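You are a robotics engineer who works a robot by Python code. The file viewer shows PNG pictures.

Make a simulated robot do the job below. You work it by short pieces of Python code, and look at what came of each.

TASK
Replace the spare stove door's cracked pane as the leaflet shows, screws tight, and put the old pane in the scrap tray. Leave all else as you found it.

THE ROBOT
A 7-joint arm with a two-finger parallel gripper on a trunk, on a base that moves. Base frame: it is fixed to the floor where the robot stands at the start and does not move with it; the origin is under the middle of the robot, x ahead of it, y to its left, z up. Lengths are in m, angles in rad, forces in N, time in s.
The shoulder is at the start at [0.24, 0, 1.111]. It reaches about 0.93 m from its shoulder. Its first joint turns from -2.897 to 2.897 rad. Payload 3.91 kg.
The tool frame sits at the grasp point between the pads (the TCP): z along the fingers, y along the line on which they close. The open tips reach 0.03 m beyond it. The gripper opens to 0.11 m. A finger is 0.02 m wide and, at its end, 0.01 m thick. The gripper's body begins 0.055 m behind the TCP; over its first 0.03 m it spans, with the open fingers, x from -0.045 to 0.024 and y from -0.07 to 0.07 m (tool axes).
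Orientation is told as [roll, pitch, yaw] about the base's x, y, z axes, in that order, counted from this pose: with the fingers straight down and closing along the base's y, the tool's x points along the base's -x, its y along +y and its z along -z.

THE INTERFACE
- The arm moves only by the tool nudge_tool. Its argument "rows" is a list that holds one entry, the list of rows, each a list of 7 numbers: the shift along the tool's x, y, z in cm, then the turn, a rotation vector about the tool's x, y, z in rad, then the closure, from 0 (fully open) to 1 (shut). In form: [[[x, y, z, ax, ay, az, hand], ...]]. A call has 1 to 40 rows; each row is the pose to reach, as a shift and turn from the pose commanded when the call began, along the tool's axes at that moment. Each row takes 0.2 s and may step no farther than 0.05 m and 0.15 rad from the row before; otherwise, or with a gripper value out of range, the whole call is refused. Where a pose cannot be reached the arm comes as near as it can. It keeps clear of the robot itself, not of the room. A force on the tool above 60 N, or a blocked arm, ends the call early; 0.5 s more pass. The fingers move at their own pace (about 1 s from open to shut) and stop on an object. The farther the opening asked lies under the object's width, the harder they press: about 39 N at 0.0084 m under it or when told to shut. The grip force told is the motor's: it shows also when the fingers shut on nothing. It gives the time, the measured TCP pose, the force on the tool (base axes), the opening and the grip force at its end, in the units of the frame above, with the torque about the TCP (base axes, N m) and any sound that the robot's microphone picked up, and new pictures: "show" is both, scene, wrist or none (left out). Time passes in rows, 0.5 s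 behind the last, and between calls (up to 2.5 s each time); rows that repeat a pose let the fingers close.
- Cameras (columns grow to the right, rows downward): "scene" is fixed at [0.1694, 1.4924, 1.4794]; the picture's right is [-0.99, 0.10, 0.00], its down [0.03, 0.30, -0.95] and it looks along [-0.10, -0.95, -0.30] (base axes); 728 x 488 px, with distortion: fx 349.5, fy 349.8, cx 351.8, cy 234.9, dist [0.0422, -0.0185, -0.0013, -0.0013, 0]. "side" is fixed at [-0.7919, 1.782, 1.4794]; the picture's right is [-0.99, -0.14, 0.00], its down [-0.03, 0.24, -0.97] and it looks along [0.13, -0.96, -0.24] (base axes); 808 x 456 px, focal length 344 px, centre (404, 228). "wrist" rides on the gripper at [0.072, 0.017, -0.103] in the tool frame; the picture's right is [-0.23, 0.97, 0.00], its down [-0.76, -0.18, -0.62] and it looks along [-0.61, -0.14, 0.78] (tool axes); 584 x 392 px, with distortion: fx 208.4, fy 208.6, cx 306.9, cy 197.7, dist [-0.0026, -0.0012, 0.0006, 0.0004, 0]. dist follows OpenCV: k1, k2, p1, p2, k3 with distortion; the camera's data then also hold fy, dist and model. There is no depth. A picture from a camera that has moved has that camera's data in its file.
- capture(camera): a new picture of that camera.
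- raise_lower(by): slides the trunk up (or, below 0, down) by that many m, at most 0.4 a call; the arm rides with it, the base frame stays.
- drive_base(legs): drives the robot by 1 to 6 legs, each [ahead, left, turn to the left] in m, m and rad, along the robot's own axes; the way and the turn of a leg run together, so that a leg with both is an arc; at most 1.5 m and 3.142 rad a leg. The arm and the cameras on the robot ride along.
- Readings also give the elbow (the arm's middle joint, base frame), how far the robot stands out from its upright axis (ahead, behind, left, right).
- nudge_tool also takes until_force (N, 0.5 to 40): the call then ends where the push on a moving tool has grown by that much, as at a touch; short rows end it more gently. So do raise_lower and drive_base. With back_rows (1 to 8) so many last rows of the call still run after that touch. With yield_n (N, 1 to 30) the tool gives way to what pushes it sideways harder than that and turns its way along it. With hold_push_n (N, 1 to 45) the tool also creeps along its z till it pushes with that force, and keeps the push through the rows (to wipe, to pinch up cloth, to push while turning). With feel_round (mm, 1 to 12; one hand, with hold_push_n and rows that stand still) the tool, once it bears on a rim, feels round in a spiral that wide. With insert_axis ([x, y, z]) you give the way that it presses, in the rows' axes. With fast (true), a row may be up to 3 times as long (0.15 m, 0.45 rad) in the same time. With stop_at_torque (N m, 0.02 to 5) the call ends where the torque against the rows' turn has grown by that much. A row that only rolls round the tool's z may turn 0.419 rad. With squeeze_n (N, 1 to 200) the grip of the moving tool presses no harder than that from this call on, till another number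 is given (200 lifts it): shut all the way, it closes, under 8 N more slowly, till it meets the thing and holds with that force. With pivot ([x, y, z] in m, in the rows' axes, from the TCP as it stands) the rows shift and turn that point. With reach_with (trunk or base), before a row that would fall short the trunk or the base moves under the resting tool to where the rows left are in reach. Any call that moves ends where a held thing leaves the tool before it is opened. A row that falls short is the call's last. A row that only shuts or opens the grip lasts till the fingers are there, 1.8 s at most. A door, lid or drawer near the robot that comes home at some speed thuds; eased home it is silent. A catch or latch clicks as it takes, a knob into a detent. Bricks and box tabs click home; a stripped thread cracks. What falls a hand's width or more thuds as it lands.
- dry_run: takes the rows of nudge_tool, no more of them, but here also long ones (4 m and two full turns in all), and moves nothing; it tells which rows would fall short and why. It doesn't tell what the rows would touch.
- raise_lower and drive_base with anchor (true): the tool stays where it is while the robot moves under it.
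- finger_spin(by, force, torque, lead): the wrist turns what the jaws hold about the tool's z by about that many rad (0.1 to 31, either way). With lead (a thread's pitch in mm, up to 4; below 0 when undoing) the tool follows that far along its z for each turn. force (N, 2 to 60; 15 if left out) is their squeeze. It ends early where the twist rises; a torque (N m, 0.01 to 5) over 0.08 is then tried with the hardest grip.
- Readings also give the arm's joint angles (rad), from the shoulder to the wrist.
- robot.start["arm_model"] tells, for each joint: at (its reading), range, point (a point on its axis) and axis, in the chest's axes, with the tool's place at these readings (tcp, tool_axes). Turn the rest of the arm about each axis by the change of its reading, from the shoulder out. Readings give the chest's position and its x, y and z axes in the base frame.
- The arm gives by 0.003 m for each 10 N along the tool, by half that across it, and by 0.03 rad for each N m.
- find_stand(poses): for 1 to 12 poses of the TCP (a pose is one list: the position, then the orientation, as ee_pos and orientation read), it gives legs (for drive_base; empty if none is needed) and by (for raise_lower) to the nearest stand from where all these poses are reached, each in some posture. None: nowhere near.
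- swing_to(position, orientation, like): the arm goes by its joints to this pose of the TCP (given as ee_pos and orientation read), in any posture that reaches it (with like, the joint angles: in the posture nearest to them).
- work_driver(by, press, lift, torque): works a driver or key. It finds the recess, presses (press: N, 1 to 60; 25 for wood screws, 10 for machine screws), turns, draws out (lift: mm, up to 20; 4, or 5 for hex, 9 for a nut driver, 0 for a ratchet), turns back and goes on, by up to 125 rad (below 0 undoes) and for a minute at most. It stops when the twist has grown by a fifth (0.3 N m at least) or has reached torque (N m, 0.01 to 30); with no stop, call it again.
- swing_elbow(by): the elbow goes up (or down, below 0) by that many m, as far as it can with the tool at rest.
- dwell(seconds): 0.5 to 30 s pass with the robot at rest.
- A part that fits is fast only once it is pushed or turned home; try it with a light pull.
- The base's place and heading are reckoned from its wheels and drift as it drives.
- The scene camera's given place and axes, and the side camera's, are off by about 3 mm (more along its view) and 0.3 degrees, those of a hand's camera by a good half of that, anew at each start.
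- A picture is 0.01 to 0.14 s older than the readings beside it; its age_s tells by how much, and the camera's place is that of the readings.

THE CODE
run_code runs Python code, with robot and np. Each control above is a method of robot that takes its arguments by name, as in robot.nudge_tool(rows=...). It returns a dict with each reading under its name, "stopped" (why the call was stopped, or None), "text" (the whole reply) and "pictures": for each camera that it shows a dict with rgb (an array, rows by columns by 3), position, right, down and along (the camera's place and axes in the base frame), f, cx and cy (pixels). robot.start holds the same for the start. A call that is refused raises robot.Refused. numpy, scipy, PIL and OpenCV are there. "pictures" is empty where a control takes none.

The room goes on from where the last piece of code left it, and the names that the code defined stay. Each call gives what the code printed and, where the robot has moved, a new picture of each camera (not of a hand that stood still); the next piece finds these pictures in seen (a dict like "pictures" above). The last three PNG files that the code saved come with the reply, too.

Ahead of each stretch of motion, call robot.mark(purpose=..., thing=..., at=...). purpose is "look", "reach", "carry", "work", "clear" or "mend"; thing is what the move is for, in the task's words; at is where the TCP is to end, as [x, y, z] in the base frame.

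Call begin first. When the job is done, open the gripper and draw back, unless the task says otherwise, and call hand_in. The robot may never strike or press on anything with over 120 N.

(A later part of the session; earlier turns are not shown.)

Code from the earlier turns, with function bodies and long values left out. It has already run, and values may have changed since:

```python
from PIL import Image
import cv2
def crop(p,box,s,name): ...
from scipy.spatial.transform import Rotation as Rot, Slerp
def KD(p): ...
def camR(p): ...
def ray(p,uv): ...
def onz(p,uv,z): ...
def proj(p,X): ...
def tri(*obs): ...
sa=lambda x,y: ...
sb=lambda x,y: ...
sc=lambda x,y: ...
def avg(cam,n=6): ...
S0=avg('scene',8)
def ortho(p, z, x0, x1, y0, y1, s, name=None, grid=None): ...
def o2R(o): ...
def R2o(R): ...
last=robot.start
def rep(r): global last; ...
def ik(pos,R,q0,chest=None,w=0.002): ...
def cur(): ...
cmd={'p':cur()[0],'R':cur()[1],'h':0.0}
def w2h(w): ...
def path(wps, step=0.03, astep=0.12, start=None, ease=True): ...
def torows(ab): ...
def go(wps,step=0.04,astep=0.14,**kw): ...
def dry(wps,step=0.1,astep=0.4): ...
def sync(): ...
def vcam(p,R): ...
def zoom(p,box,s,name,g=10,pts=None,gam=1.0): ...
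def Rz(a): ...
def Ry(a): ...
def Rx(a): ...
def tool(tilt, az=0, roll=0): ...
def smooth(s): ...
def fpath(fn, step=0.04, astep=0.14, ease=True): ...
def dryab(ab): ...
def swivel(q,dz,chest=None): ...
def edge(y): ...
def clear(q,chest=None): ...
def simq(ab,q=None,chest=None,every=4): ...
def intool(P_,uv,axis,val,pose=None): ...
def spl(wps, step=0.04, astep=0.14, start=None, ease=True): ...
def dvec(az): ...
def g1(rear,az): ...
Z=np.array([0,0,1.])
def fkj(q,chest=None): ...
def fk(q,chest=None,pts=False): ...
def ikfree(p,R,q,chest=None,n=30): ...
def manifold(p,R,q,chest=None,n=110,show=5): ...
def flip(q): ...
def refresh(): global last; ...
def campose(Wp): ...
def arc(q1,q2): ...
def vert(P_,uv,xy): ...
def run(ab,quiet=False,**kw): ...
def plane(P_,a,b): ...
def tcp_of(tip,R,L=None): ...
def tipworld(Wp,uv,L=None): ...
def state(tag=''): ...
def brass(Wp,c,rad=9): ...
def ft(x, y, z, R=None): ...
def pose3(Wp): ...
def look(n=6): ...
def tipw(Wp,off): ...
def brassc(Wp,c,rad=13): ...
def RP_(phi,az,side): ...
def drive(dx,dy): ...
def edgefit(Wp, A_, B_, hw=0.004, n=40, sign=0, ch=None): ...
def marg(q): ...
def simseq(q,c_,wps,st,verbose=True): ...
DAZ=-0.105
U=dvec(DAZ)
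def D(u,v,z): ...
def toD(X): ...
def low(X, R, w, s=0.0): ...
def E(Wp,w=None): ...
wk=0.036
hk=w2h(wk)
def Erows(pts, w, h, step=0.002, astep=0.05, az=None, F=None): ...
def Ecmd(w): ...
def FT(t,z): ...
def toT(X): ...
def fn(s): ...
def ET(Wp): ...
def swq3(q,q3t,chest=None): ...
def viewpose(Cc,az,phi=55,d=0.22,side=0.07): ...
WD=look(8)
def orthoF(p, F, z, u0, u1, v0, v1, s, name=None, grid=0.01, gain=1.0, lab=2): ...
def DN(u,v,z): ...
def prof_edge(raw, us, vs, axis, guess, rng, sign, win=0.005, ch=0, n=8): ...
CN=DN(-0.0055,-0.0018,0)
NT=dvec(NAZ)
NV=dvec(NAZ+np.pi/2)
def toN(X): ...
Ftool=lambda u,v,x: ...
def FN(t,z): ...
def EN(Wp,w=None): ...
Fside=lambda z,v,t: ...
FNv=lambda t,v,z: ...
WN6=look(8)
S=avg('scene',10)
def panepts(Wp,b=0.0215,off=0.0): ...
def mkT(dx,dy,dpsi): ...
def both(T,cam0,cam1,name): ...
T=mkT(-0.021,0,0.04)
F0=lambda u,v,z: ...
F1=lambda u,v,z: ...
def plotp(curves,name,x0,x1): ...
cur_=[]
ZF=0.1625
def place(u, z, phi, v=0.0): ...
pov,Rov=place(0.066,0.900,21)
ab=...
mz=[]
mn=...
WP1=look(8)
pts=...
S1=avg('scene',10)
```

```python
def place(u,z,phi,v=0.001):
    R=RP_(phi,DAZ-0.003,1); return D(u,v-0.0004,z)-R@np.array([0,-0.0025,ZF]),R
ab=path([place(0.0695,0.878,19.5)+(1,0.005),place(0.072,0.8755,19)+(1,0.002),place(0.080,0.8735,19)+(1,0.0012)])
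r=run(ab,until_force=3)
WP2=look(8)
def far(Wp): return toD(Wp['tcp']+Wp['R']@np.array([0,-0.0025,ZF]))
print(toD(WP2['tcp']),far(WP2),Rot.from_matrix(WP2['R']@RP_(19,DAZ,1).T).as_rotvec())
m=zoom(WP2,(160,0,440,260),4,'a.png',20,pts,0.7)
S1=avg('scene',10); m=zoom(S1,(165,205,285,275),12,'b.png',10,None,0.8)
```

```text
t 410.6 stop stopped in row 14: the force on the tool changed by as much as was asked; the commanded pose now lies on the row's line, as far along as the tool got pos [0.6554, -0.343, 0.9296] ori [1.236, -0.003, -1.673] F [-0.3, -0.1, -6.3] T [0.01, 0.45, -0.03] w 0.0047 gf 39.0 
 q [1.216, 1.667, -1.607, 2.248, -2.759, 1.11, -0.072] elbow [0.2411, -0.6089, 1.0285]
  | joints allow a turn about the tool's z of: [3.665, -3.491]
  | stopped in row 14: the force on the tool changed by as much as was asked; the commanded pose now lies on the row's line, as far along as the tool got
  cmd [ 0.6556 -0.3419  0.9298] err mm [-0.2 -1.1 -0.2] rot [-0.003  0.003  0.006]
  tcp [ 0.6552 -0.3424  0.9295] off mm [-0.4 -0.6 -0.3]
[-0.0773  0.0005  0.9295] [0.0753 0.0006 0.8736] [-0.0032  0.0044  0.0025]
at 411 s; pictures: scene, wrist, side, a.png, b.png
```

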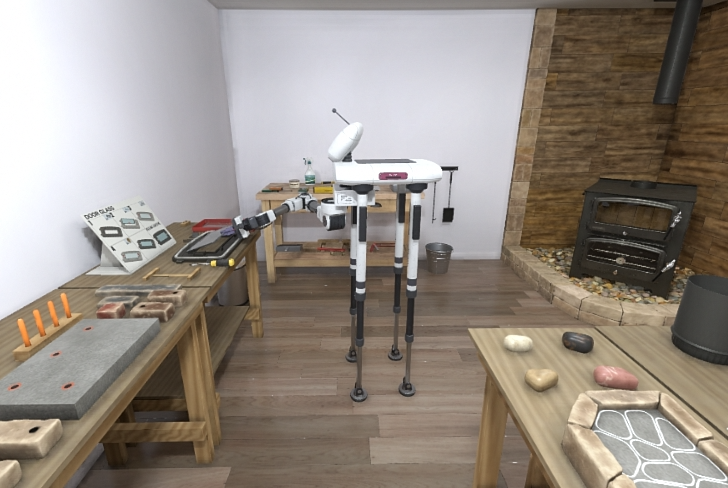

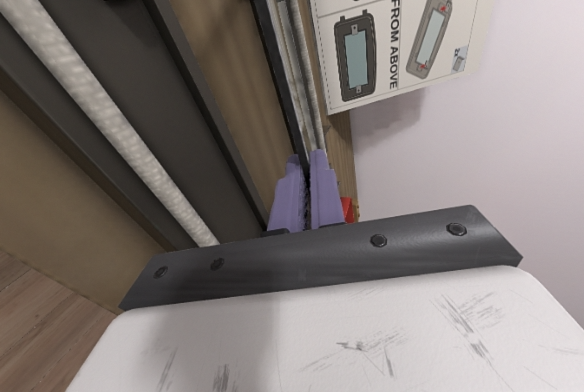

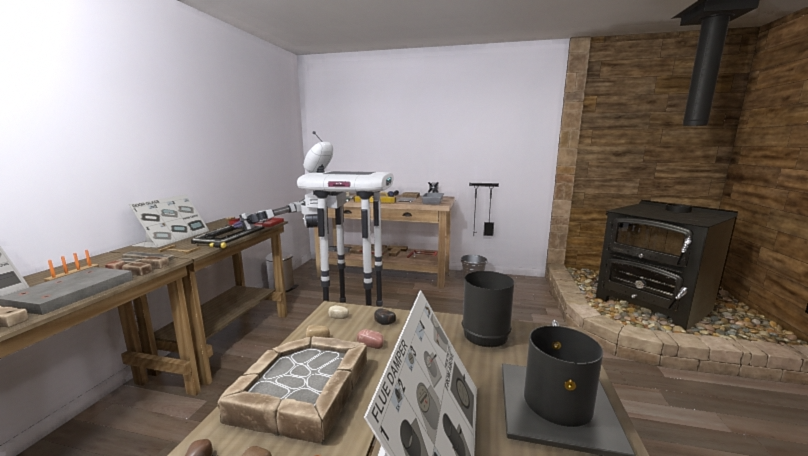

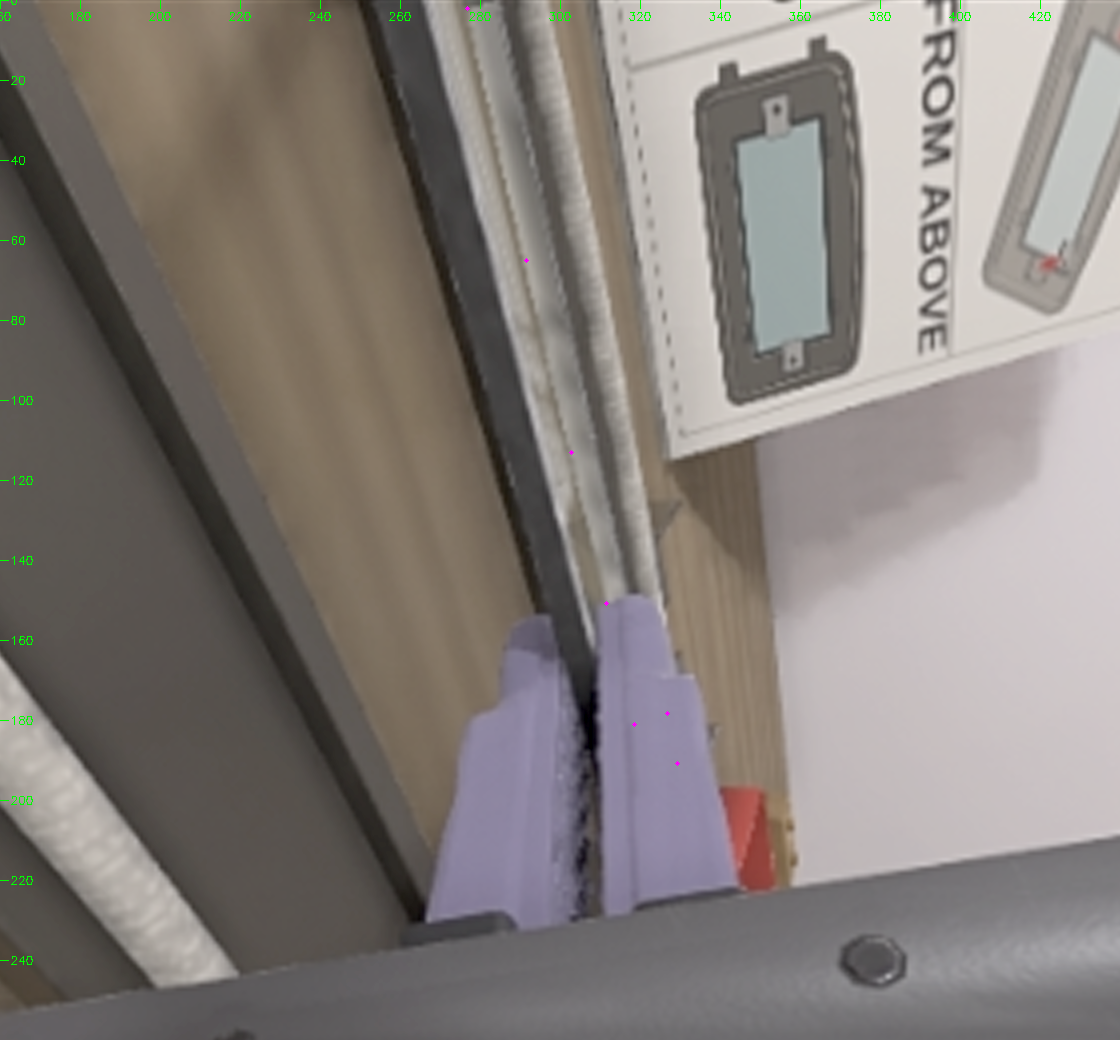

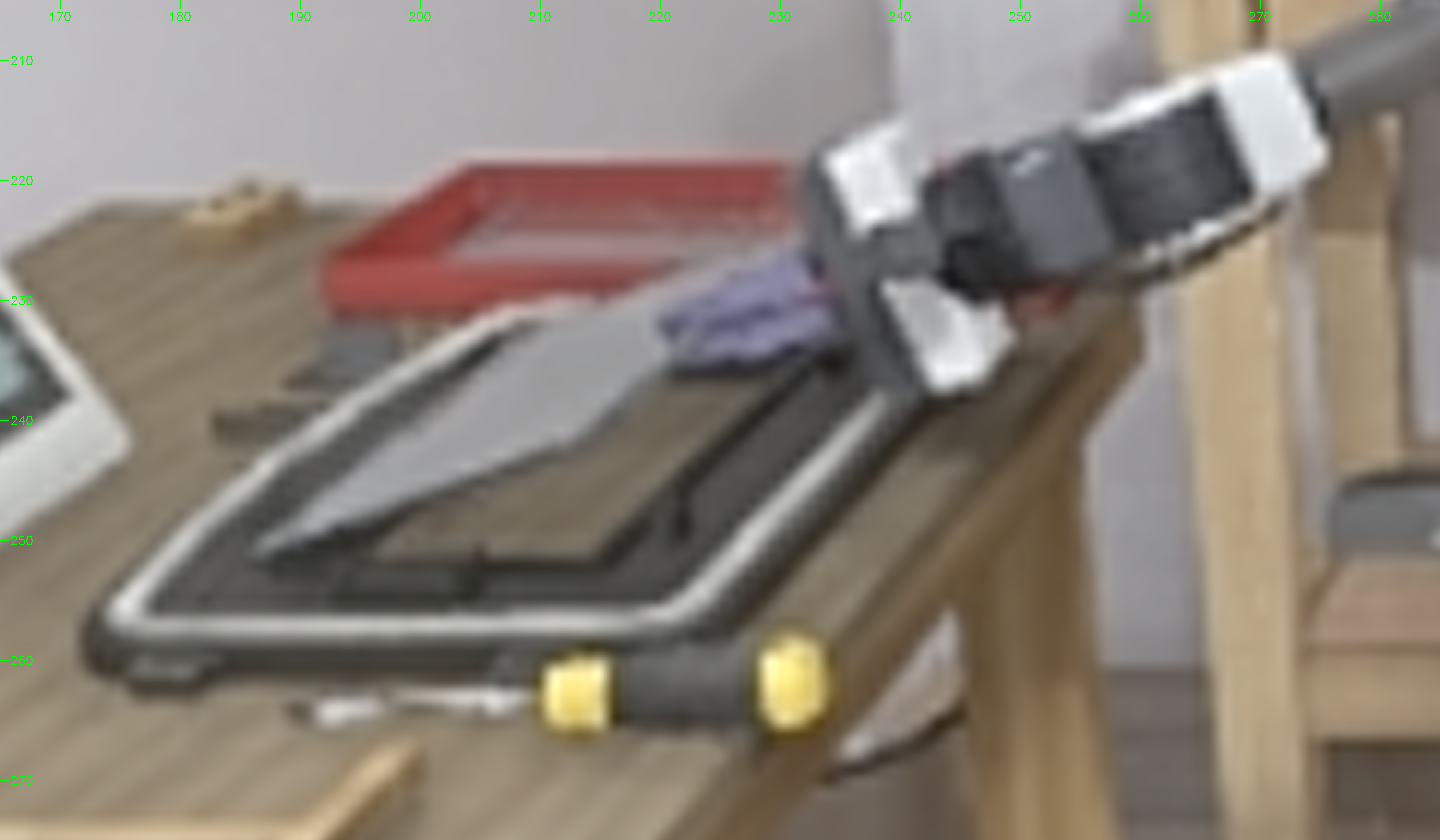

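```python
p0=cmd['p']-0.003*Z-0.0003*U; R0_=cmd['R']
ab=path([(p0,R0_,1,0.0015)])+[(p0,R0_,w2h(w)) for w in (0.006,0.010,0.015,0.021,0.028,0.036)]
e0=toD(p0+R0_@np.array([0,-0.018,0.03])); print(e0)
v0=e0[1]; FD=lambda u,z:D(u,v0,z)
def Ept(X,s,phi): return (X[0]+s*np.cos(np.radians(phi)),X[1]-s*np.sin(np.radians(phi)),phi)
ab+=Erows([(e0[0],e0[2],19),Ept((-0.0692,0.9025),0.015,30),Ept((-0.0698,0.900),0.0145,40),Ept((-0.0708,0.897),0.012,50)],wk,hk,0.003,0.055,DAZ-0.003,FD)
simq(ab,every=0)
r=run(ab)
WP3=look(8); print(E(WP3),Rot.from_matrix(WP3['R']@RP_(50,DAZ,1).T).as_rotvec())
m=zoom(WP3,(260,140,440,260),7,'a.png',20,None,0.6)
S1=avg('scene',10); m=zoom(S1,(165,205,285,275),12,'b.png',10,None,0.8)
```

```text
[-0.0547  0.001   0.9   ]
20 [ 1.1   1.83 -1.51  1.98 -1.93  1.16 -0.45] 0.0 elbow [ 0.272 -0.579  1.089] clr 0.152
min clr 0.101
t 415.4 stop None pos [0.6642, -0.344, 0.9236] ori [0.7, -0.003, -1.674] F [-1.7, 0.2, -2.7] T [0.05, -0.01, 0.03] w 0.036 gf 1.3 
 q [1.11, 1.857, -1.527, 1.983, -1.913, 1.129, -0.449] elbow [0.2698, -0.5772, 1.0953]
  | joints allow a turn about the tool's z of: [4.189, -2.618]
  cmd [ 0.6639 -0.3428  0.9224] err mm [ 0.3 -1.2  1.2] rot [-0.003 -0.002  0.005]
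  tcp [ 0.6636 -0.3435  0.923 ] off mm [-0.3 -0.7  0.7]
[-0.0632  0.0002  0.8885] [-0.0022 -0.0015  0.0008]
at 415 s; pictures: scene, wrist, side, a.png, b.png
```

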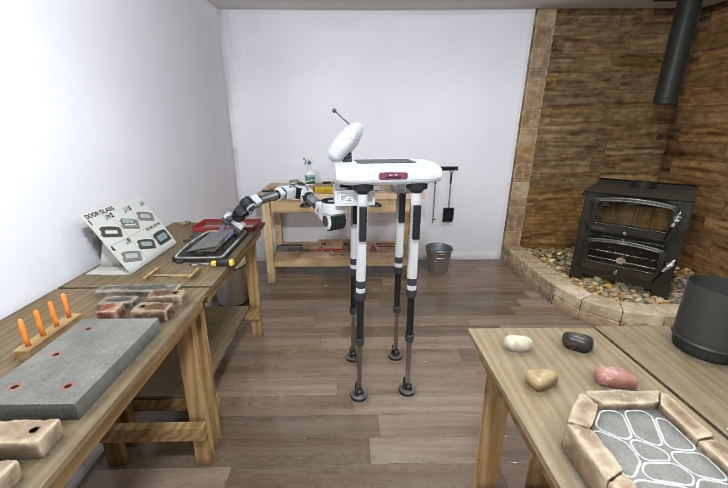

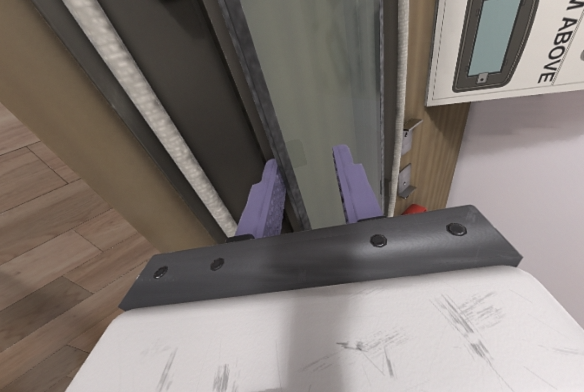

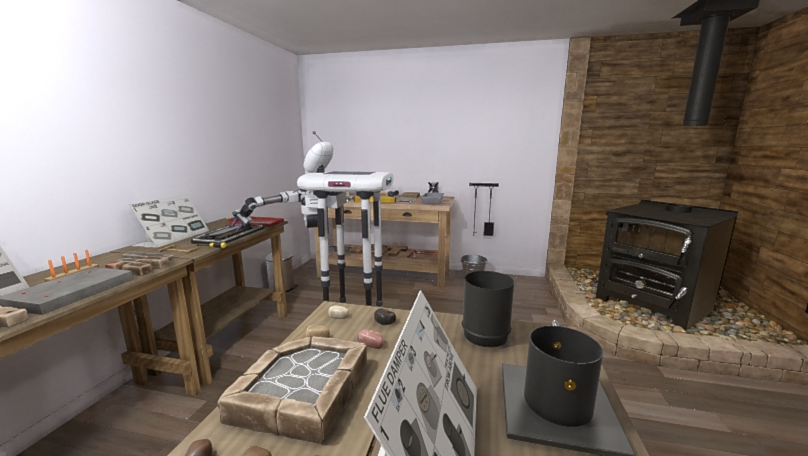

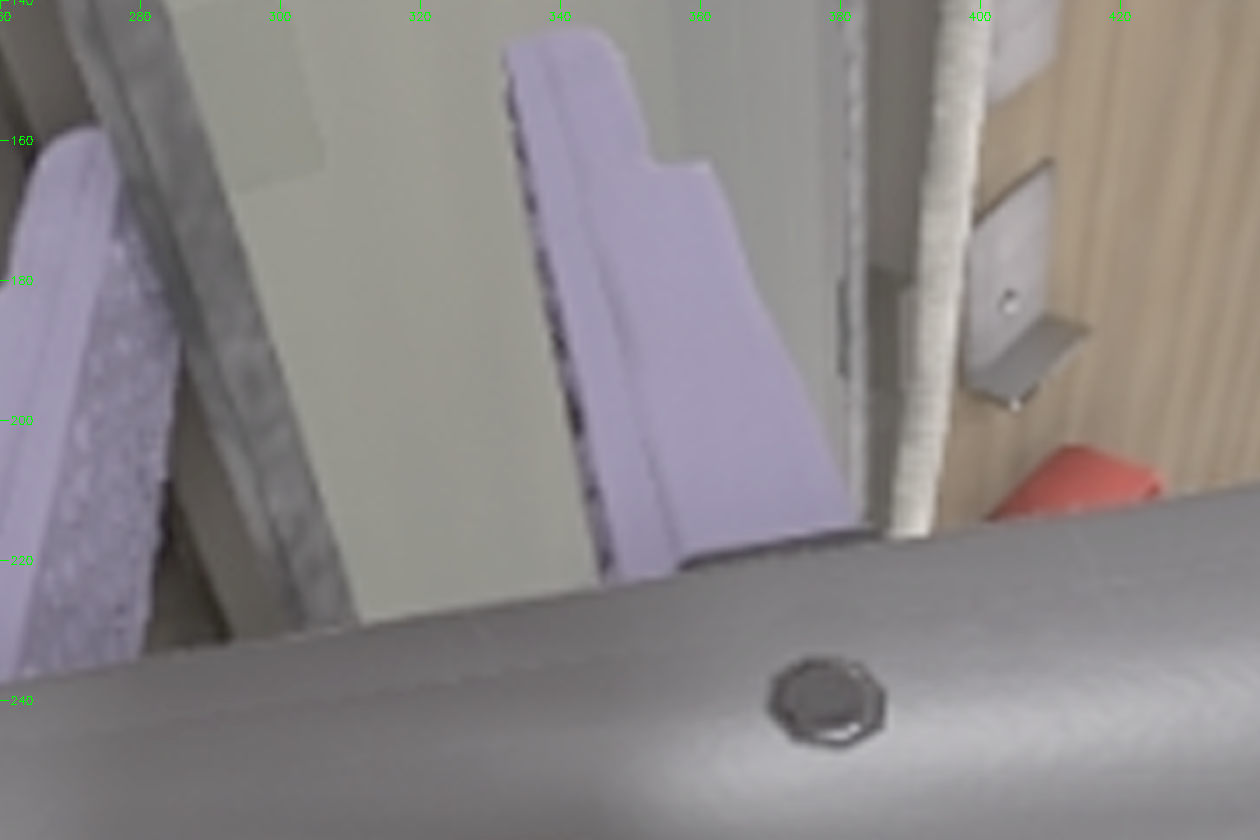

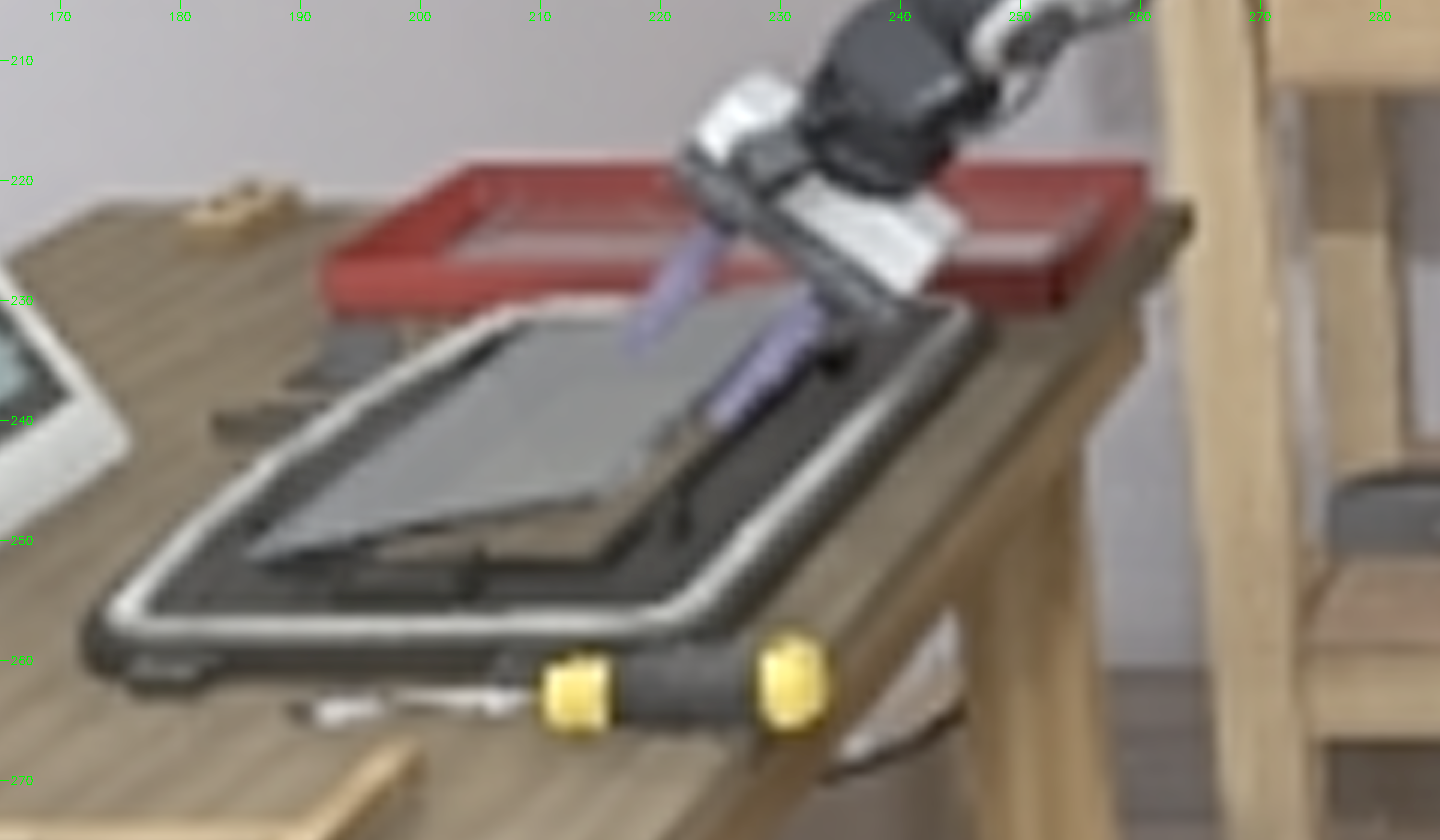

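```python
e0=Ecmd(wk); print(e0)
ab=Erows([(e0[0],e0[2],50),(-0.0645,0.880,52),(-0.0657,0.876,54),(-0.0685,0.873,58),(-0.077,0.8725,62)],wk,hk,0.0018,0.055,DAZ-0.003,FD)
robot.mark(purpose='carry',thing='new pane',at=[float(x) for x in ab[-1][0]])
r=run(ab,until_force=7)
WP4=look(8); print(E(WP4))
pts=np.array([D(u,v,0.879) for u in(-0.0715,0.0775) for v in (-0.1,-0.05,0,0.05,0.08)])
m=zoom(WP4,(160,0,440,260),4,'a.png',20,pts,0.6)
S1=avg('scene',10); m=zoom(S1,(165,205,285,275),12,'b.png',10,None,0.8);m=zoom(S0,(165,205,285,275),12,'c.png',10,None,0.8)
```

```text
[-0.0631  0.001   0.8878]
t 419.5 stop None pos [0.6567, -0.3435, 0.9078] ori [0.49, -0.001, -1.677] F [-0.6, 0.2, 0.0] T [0.05, 0.02, 0.02] w 0.0357 gf 0.1 
 q [1.056, 1.857, -1.534, 1.874, -1.691, 1.229, -0.586] elbow [0.2837, -0.5676, 1.0977]
  | joints allow a turn about the tool's z of: [3.665, -2.269]
  cmd [ 0.6573 -0.3421  0.9074] err mm [-0.6 -1.4  0.4] rot [-0.001 -0.001  0.002]
  tcp [ 0.6568 -0.3435  0.9081] off mm [-0.5 -1.3  0.6]
[-0.0772 -0.0004  0.8732]
at 420 s; pictures: scene, wrist, side, a.png, b.png, c.png
```

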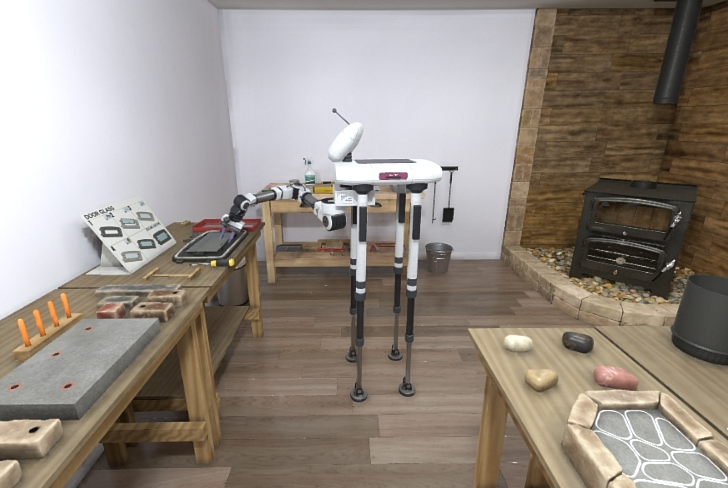

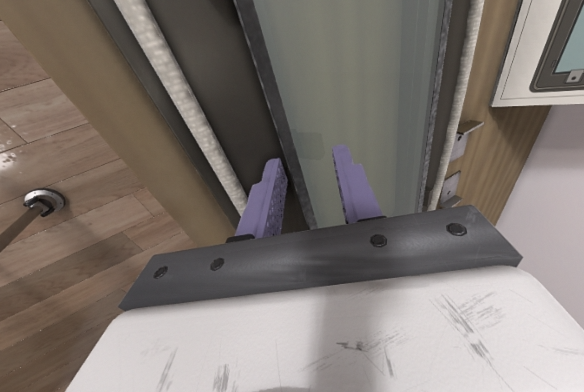

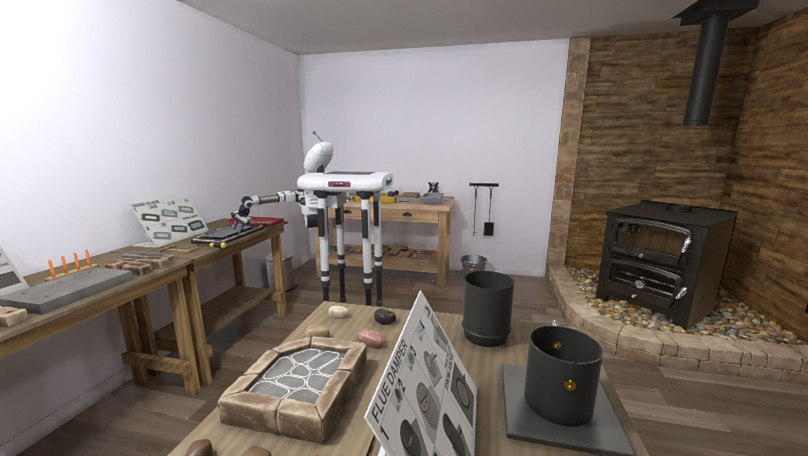

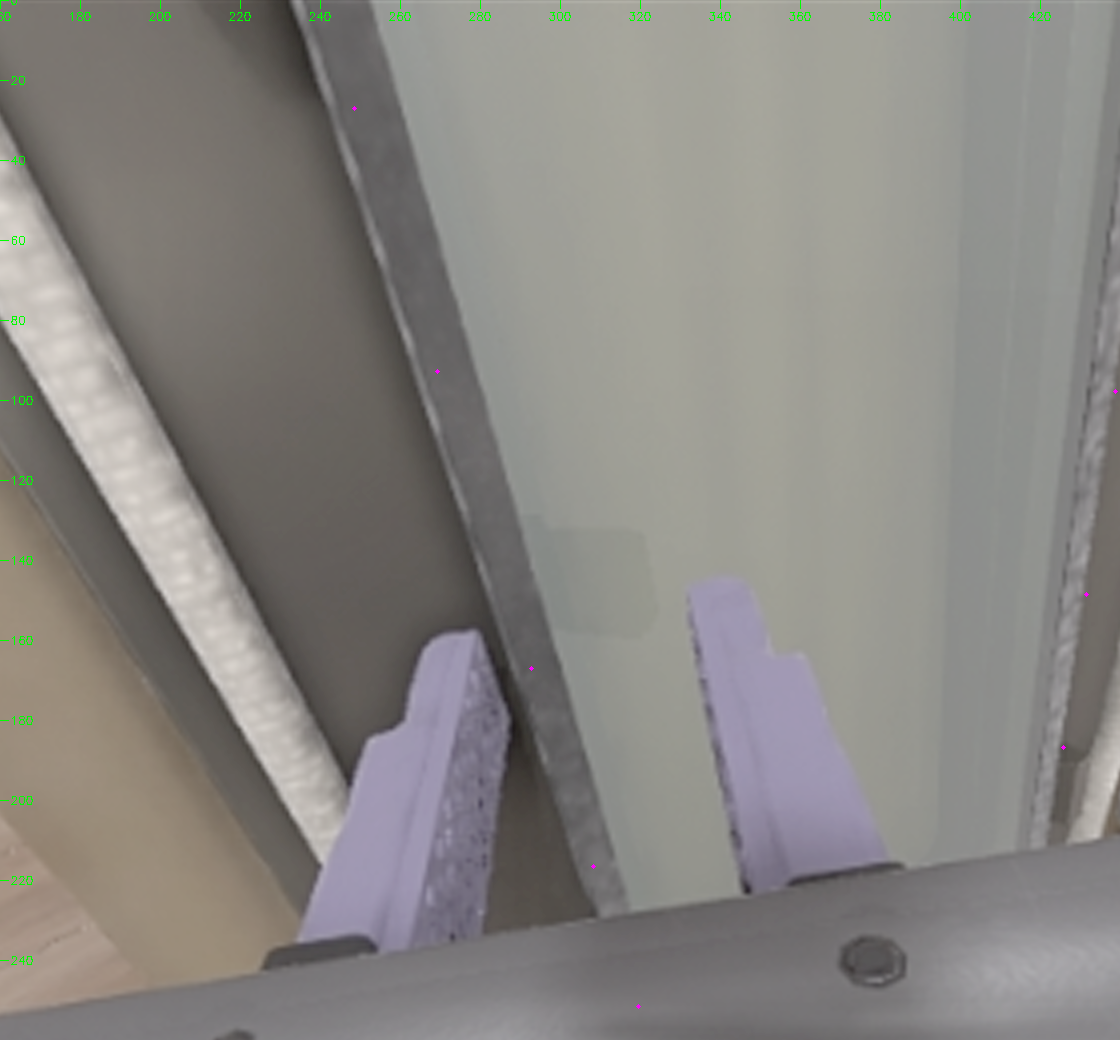

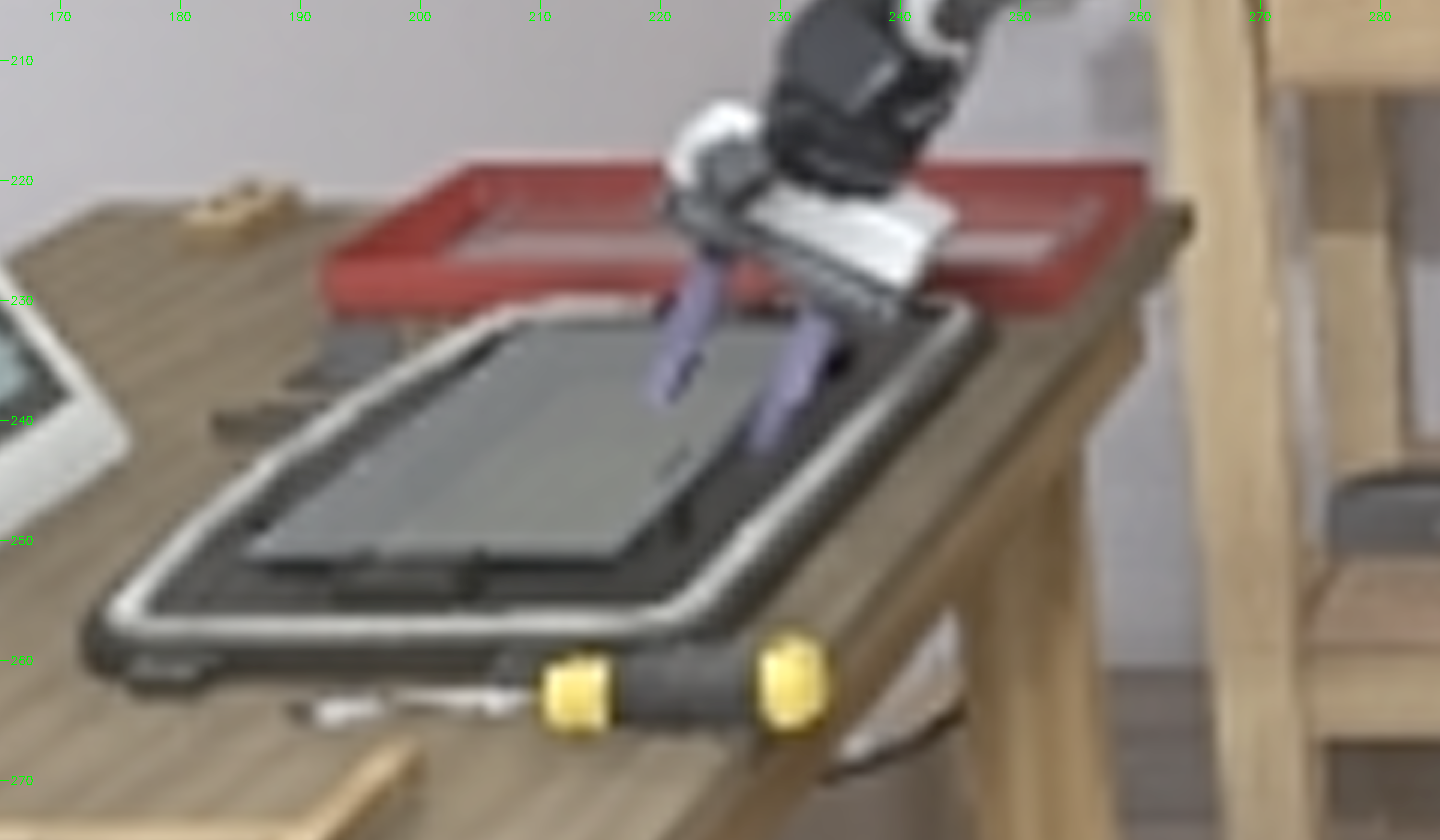

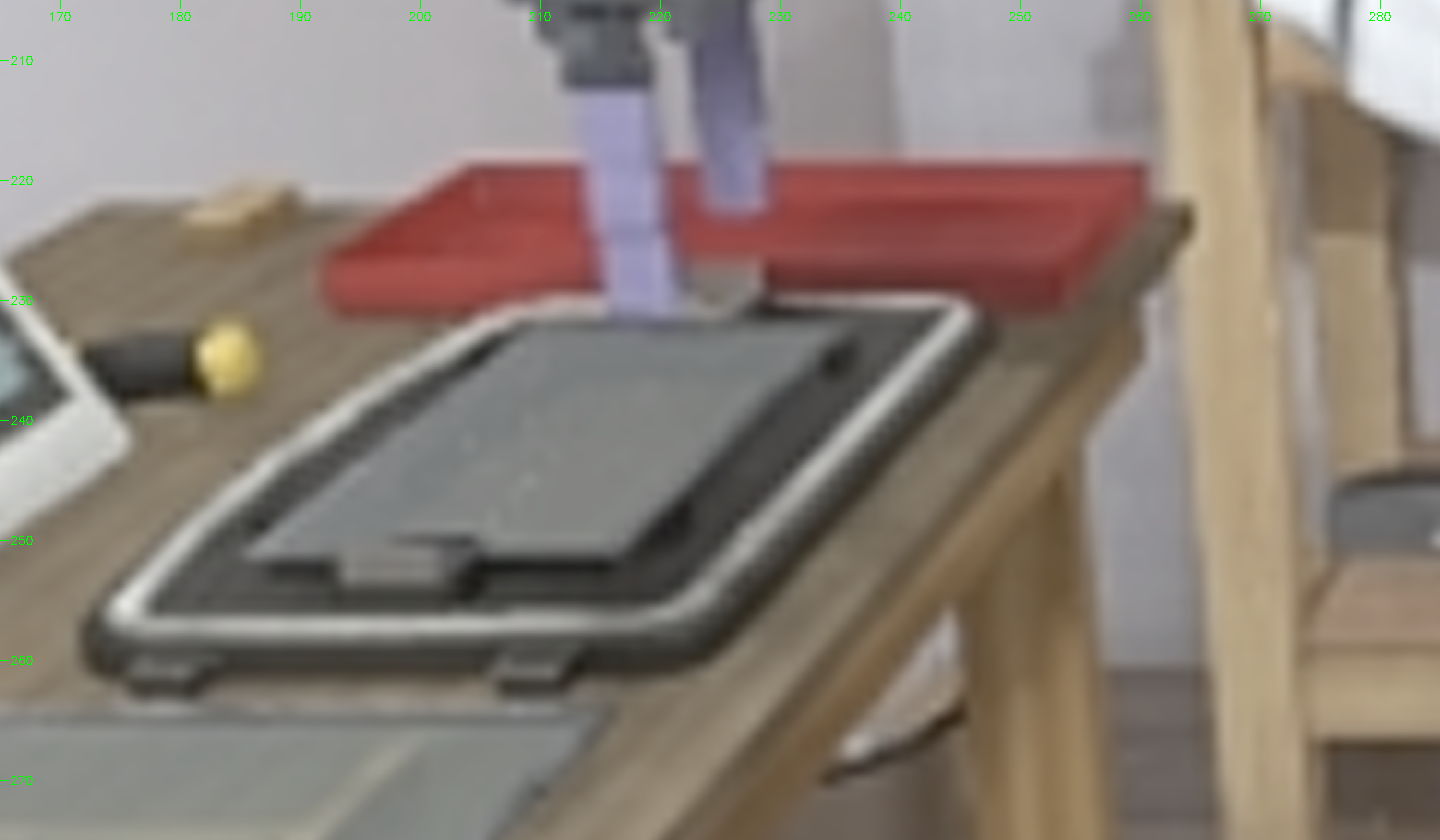

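```python
orthoF(WD,D,0.8545,0.1,0.19,-0.23,-0.04,6000,'a.png',gain=1.2)
orthoF(WP3,D,0.8545,0.1,0.19,-0.23,-0.04,6000,'b.png',gain=1.2)
RCn=tool(0,DAZ,0); RSn=tool(0,DAZ,np.pi/2)
cL=np.array([0.878,-0.44,0.8885]); cR=np.array([0.865,-0.57,0.8885]); b1=np.array([0.995,-0.78,0.90]); b2=np.array([0.99,-0.82,0.90])
up=0.05*Z
seq=[('clipL',(cL+up,RCn,0)),('dn',(cL,RCn,0)),('pockL',(D(0,0.1965,0.917),RCn,0)),('clipR',(cR,RCn,0)),('pockR',(D(0,-0.1965,0.917),RCn,0)),('b1u',(b1+up,RSn,0)),('b1',(b1,RSn,0)),('holeR',(D(0,-0.18,0.92),RSn,0)),('b2u',(b2+up,RSn,0)),('b2',(b2,RSn,0)),('holeL',(D(0,0.18,0.92),RSn,0))]
ch=np.array(last['chest position']); print(ch,last['stands out'])
for dx,dy in((0.22,-0.2),(0.2,-0.3),(0.24,-0.3)):
    print(dx,dy); sh=np.array([dx,dy,1.111-ch[2]])
    simseq(np.array(last['joint angles']),ch+sh,seq,(cmd['p']+sh,cmd['R'],0))
```

```text
[-0.0108 -0.2799  0.9937] [0.848, 0.34, 0.34, 0.358]
0.22 -0.2
  clipL    [ 0.67  1.71 -1.64  1.52 -1.42  1.51 -2.21] err 0.0 elb [ 0.61 -0.68  1.16] clr 0.213 marg 0.31
  dn       [ 0.66  1.65 -1.7   1.52 -1.48  1.45 -2.21] err 0.0 elb [ 0.61 -0.68  1.14] clr 0.164 marg 0.48
  pockL    [ 0.15  1.69 -1.66  1.61 -1.45  1.48 -1.61] err 0.0 elb [ 0.67 -0.51  1.15] clr 0.165 marg 0.47
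  clipR    [ 0.91  1.66 -1.7   1.55 -1.48  1.44 -2.42] err 0.0 elb [ 0.55 -0.75  1.14] clr 0.164 marg 0.47
  pockR    [ 1.21  1.74 -1.63  2.14 -1.46  1.43 -2.14] err 0.0 elb [ 0.46 -0.8   1.17] clr 0.167 marg 0.43
  b1u      [ 0.49  1.64 -1.72  0.2  -1.41  1.57 -1.78] err 0.021 elb [ 0.64 -0.63  1.13] clr 0.193 marg 0.16
  b1       [ 0.49  1.58 -1.72  0.2  -1.43  1.51 -1.78] err 0.02 elb [ 0.64 -0.63  1.11] clr 0.175 marg 0.16
  holeR    [ 1.17  1.77 -1.64  2.14 -1.44  1.4  -0.53] err 0.005 elb [ 0.47 -0.8   1.18] clr 0.176 marg 0.16
  b2u      [ 0.54  1.64 -1.69  0.2  -1.45  1.56 -1.83] err 0.031 elb [ 0.63 -0.64  1.13] clr 0.195 marg 0.16
  b2       [ 0.54  1.57 -1.69  0.2  -1.46  1.49 -1.83] err 0.031 elb [ 0.63 -0.64  1.11] clr 0.175 marg 0.16
  holeL    [ 0.19  1.7  -1.65  1.65 -1.45  1.48 -0.04] err 0.019 elb [ 0.67 -0.52  1.15] clr 0.176 marg 0.16
0.2 -0.3
  clipL    [ 0.42  1.7  -1.65  1.35 -1.42  1.52 -2.13] err 0.0 elb [ 0.63 -0.7   1.16] clr 0.211 marg 0.31
  dn       [ 0.42  1.64 -1.7   1.35 -1.48  1.46 -2.13] err 0.0 elb [ 0.63 -0.7   1.13] clr 0.164 marg 0.49
  pockL    [-0.15  1.66 -1.67  1.23 -1.45  1.51 -1.69] err 0.0 elb [ 0.64 -0.5   1.14] clr 0.165 marg 0.5
  clipR    [ 0.7   1.65 -1.7   1.49 -1.48  1.45 -2.27] err 0.0 elb [ 0.58 -0.79  1.14] clr 0.164 marg 0.49
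  pockR    [ 0.94  1.73 -1.64  2.09 -1.46  1.43 -1.92] err 0.0 elb [ 0.52 -0.85  1.17] clr 0.167 marg 0.43
  b1u      [ 0.35  1.65 -1.73  0.2  -1.4   1.6  -1.64] err 0.009 elb [ 0.64 -0.68  1.13] clr 0.193 marg 0.16
  b1       [ 0.35  1.58 -1.73  0.2  -1.42  1.53 -1.64] err 0.008 elb [ 0.64 -0.68  1.11] clr 0.175 marg 0.16
  holeR    [ 0.89  1.78 -1.66  2.07 -1.43  1.39 -0.32] err 0.0 elb [ 0.53 -0.84  1.18] clr 0.176 marg 0.38
  b2u      [ 0.41  1.64 -1.71  0.2  -1.43  1.59 -1.7 ] err 0.015 elb [ 0.63 -0.7   1.13] clr 0.196 marg 0.16
  b2       [ 0.41  1.58 -1.7   0.2  -1.44  1.52 -1.7 ] err 0.014 elb [ 0.63 -0.7   1.11] clr 0.175 marg 0.16
  holeL    [-0.1   1.68 -1.68  1.29 -1.43  1.49 -0.1 ] err 0.004 elb [ 0.64 -0.52  1.15] clr 0.176 marg 0.16
0.24 -0.3
  clipL    [ 0.5   1.72 -1.64  1.53 -1.42  1.5  -2.03] err 0.0 elb [ 0.66 -0.73  1.16] clr 0.21 marg 0.31
  dn       [ 0.49  1.66 -1.71  1.54 -1.48  1.44 -2.02] err 0.0 elb [ 0.66 -0.73  1.14] clr 0.164 marg 0.48
  pockL    [-0.12  1.68 -1.68  1.38 -1.44  1.49 -1.57] err 0.0 elb [ 0.68 -0.51  1.15] clr 0.165 marg 0.48
  clipR    [ 0.79  1.67 -1.71  1.67 -1.48  1.43 -2.18] err 0.0 elb [ 0.6  -0.82  1.14] clr 0.163 marg 0.48
  pockR    [ 1.    1.75 -1.63  2.22 -1.46  1.42 -1.85] err 0.0 elb [ 0.55 -0.86  1.17] clr 0.167 marg 0.35
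  b1u      [ 0.64  1.7  -1.73  0.75 -1.37  1.56 -1.39] err 0.0 elb [ 0.63 -0.77  1.15] clr 0.193 marg 0.38
  b1       [ 0.65  1.63 -1.76  0.76 -1.39  1.49 -1.38] err 0.0 elb [ 0.63 -0.78  1.13] clr 0.175 marg 0.48
  holeR    [ 0.94  1.83 -1.66  2.21 -1.41  1.34 -0.25] err 0.0 elb [ 0.56 -0.85  1.2 ] clr 0.176 marg 0.33
  b2u      [ 0.66  1.69 -1.72  0.66 -1.38  1.57 -1.49] err 0.0 elb [ 0.63 -0.78  1.15] clr 0.196 marg 0.34
  b2       [ 0.66  1.62 -1.74  0.68 -1.4   1.5  -1.48] err 0.0 elb [ 0.63 -0.78  1.12] clr 0.175 marg 0.47
  holeL    [-0.08  1.73 -1.72  1.44 -1.39  1.45  0.01] err 0.0 elb [ 0.68 -0.53  1.16] clr 0.176 marg 0.42
at 420 s; pictures: a.png, b.png
```

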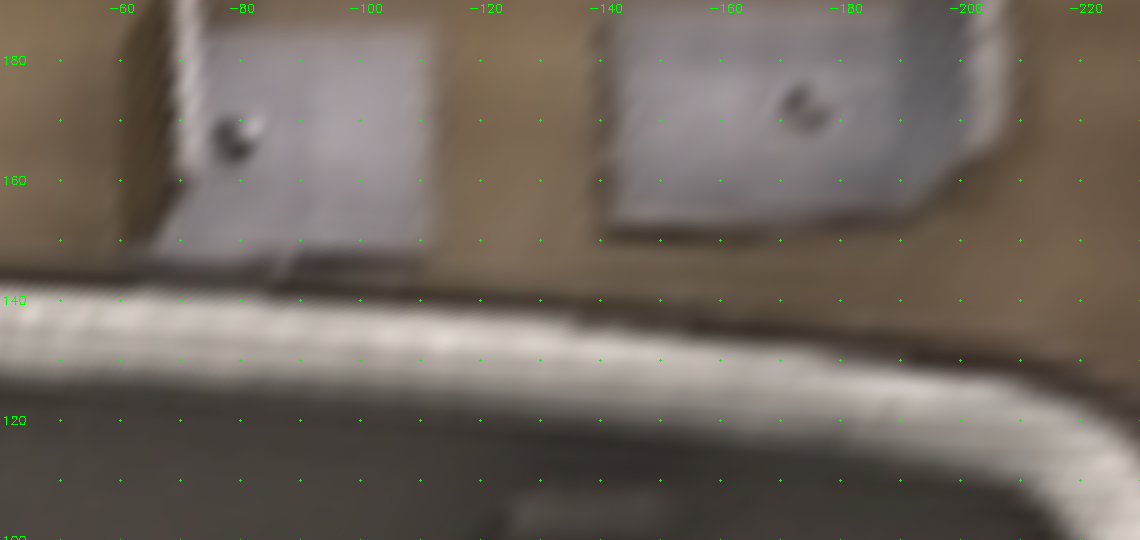

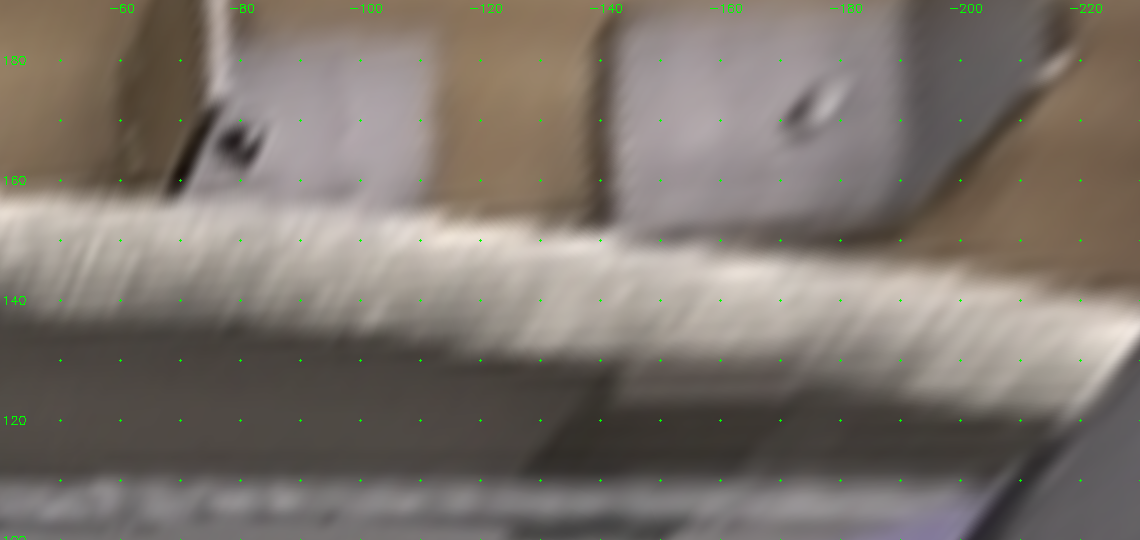

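```python
robot.mark(purpose='clear',thing='new pane',at=[float(x) for x in cmd['p']+0.117*Z])
r=rep(robot.raise_lower(by=0.117)); cmd['p']=cmd['p']+0.117*Z; print(r['chest position'])
WP5=look(8)
orthoF(WP5,D,0.879,-0.1,0.1,-0.2,0.2,4000,'a.png',gain=1.8);
```

```text
t 421.5 stop None pos [0.6563, -0.3435, 1.0232] ori [0.49, -0.001, -1.677] F [0.2, 0.6, -0.2] T [-0.02, 0.02, -0.01] w 0.0357 gf 0.0 
 q [1.056, 1.859, -1.536, 1.874, -1.689, 1.227, -0.586] elbow [0.2858, -0.5646, 1.2129]
[-0.0103, -0.2786, 1.1098]
  tcp [ 0.6565 -0.3426  1.023 ] off mm [-0.8 -0.5 -1.4]
at 421 s; pictures: scene, wrist, side, a.png
```

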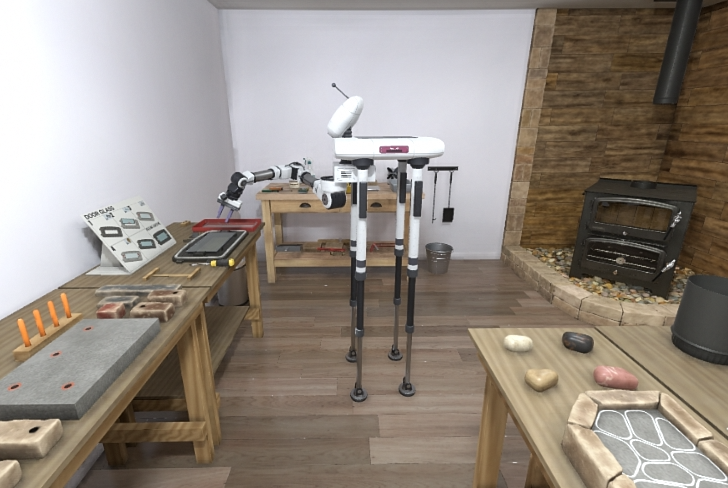

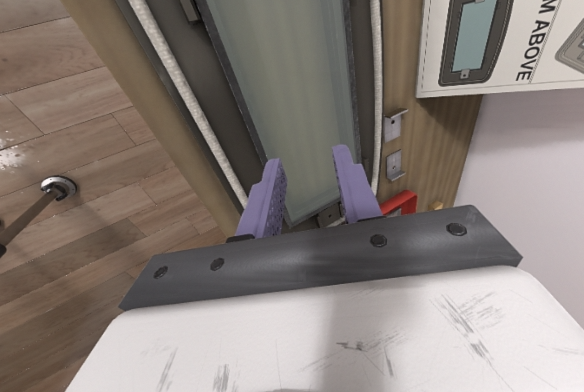

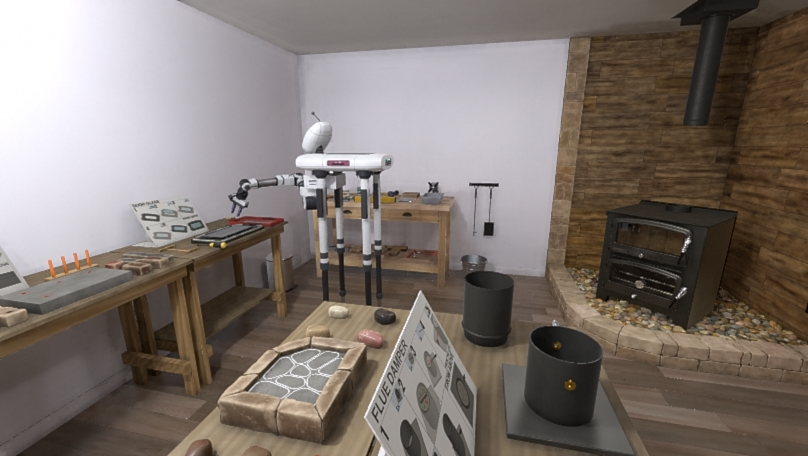

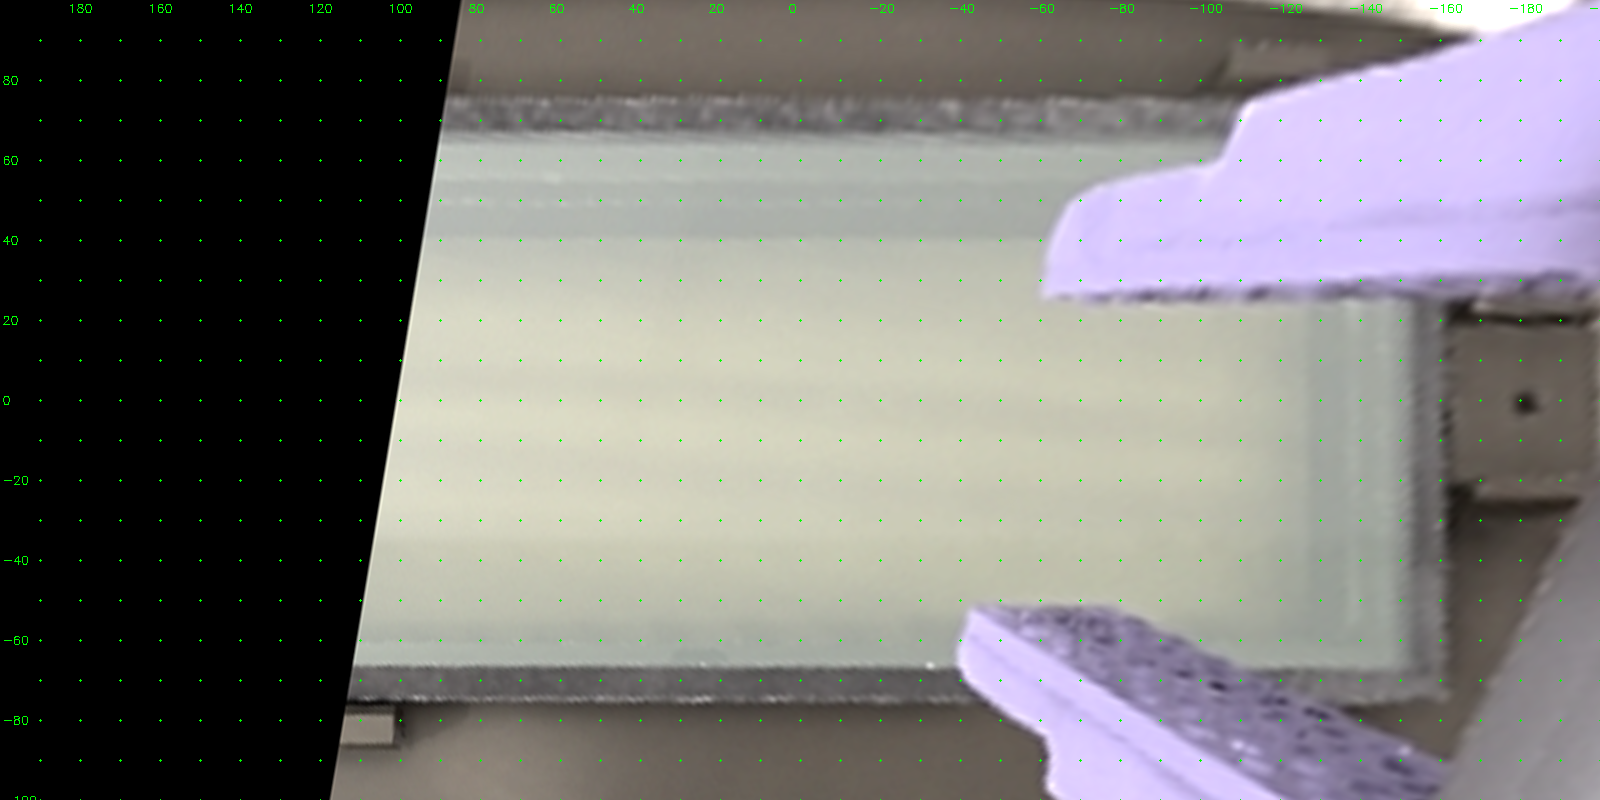

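```python
robot.mark(purpose='reach',thing='clip',at=[0.883,-0.558,0.8885])
r=drive(0.26,-0.31)
WQ=look(8); 
m=zoom(WQ,(260,40,460,200),6,'a.png',20,np.array([[1.014,-0.766,0.872],[1.010,-0.805,0.872]]),0.8)
```

```text
t 424.5 stop None pos [0.9082, -0.665, 1.0239] ori [0.491, -0.001, -1.69] F [-0.5, 0.9, 0.7] T [0.01, 0.03, 0.02] w 0.0357 gf 0.1 
 q [1.056, 1.859, -1.534, 1.873, -1.688, 1.229, -0.586] elbow [0.5342, -0.8867, 1.2147]
[0.1025, -0.5852, -0.033] [0.2436, -0.5908, 1.1092]
  tcp [ 0.9085 -0.6645  1.0238] off mm [-0.8 -0.5 -1.4]
at 425 s; pictures: scene, wrist, side, a.png
```

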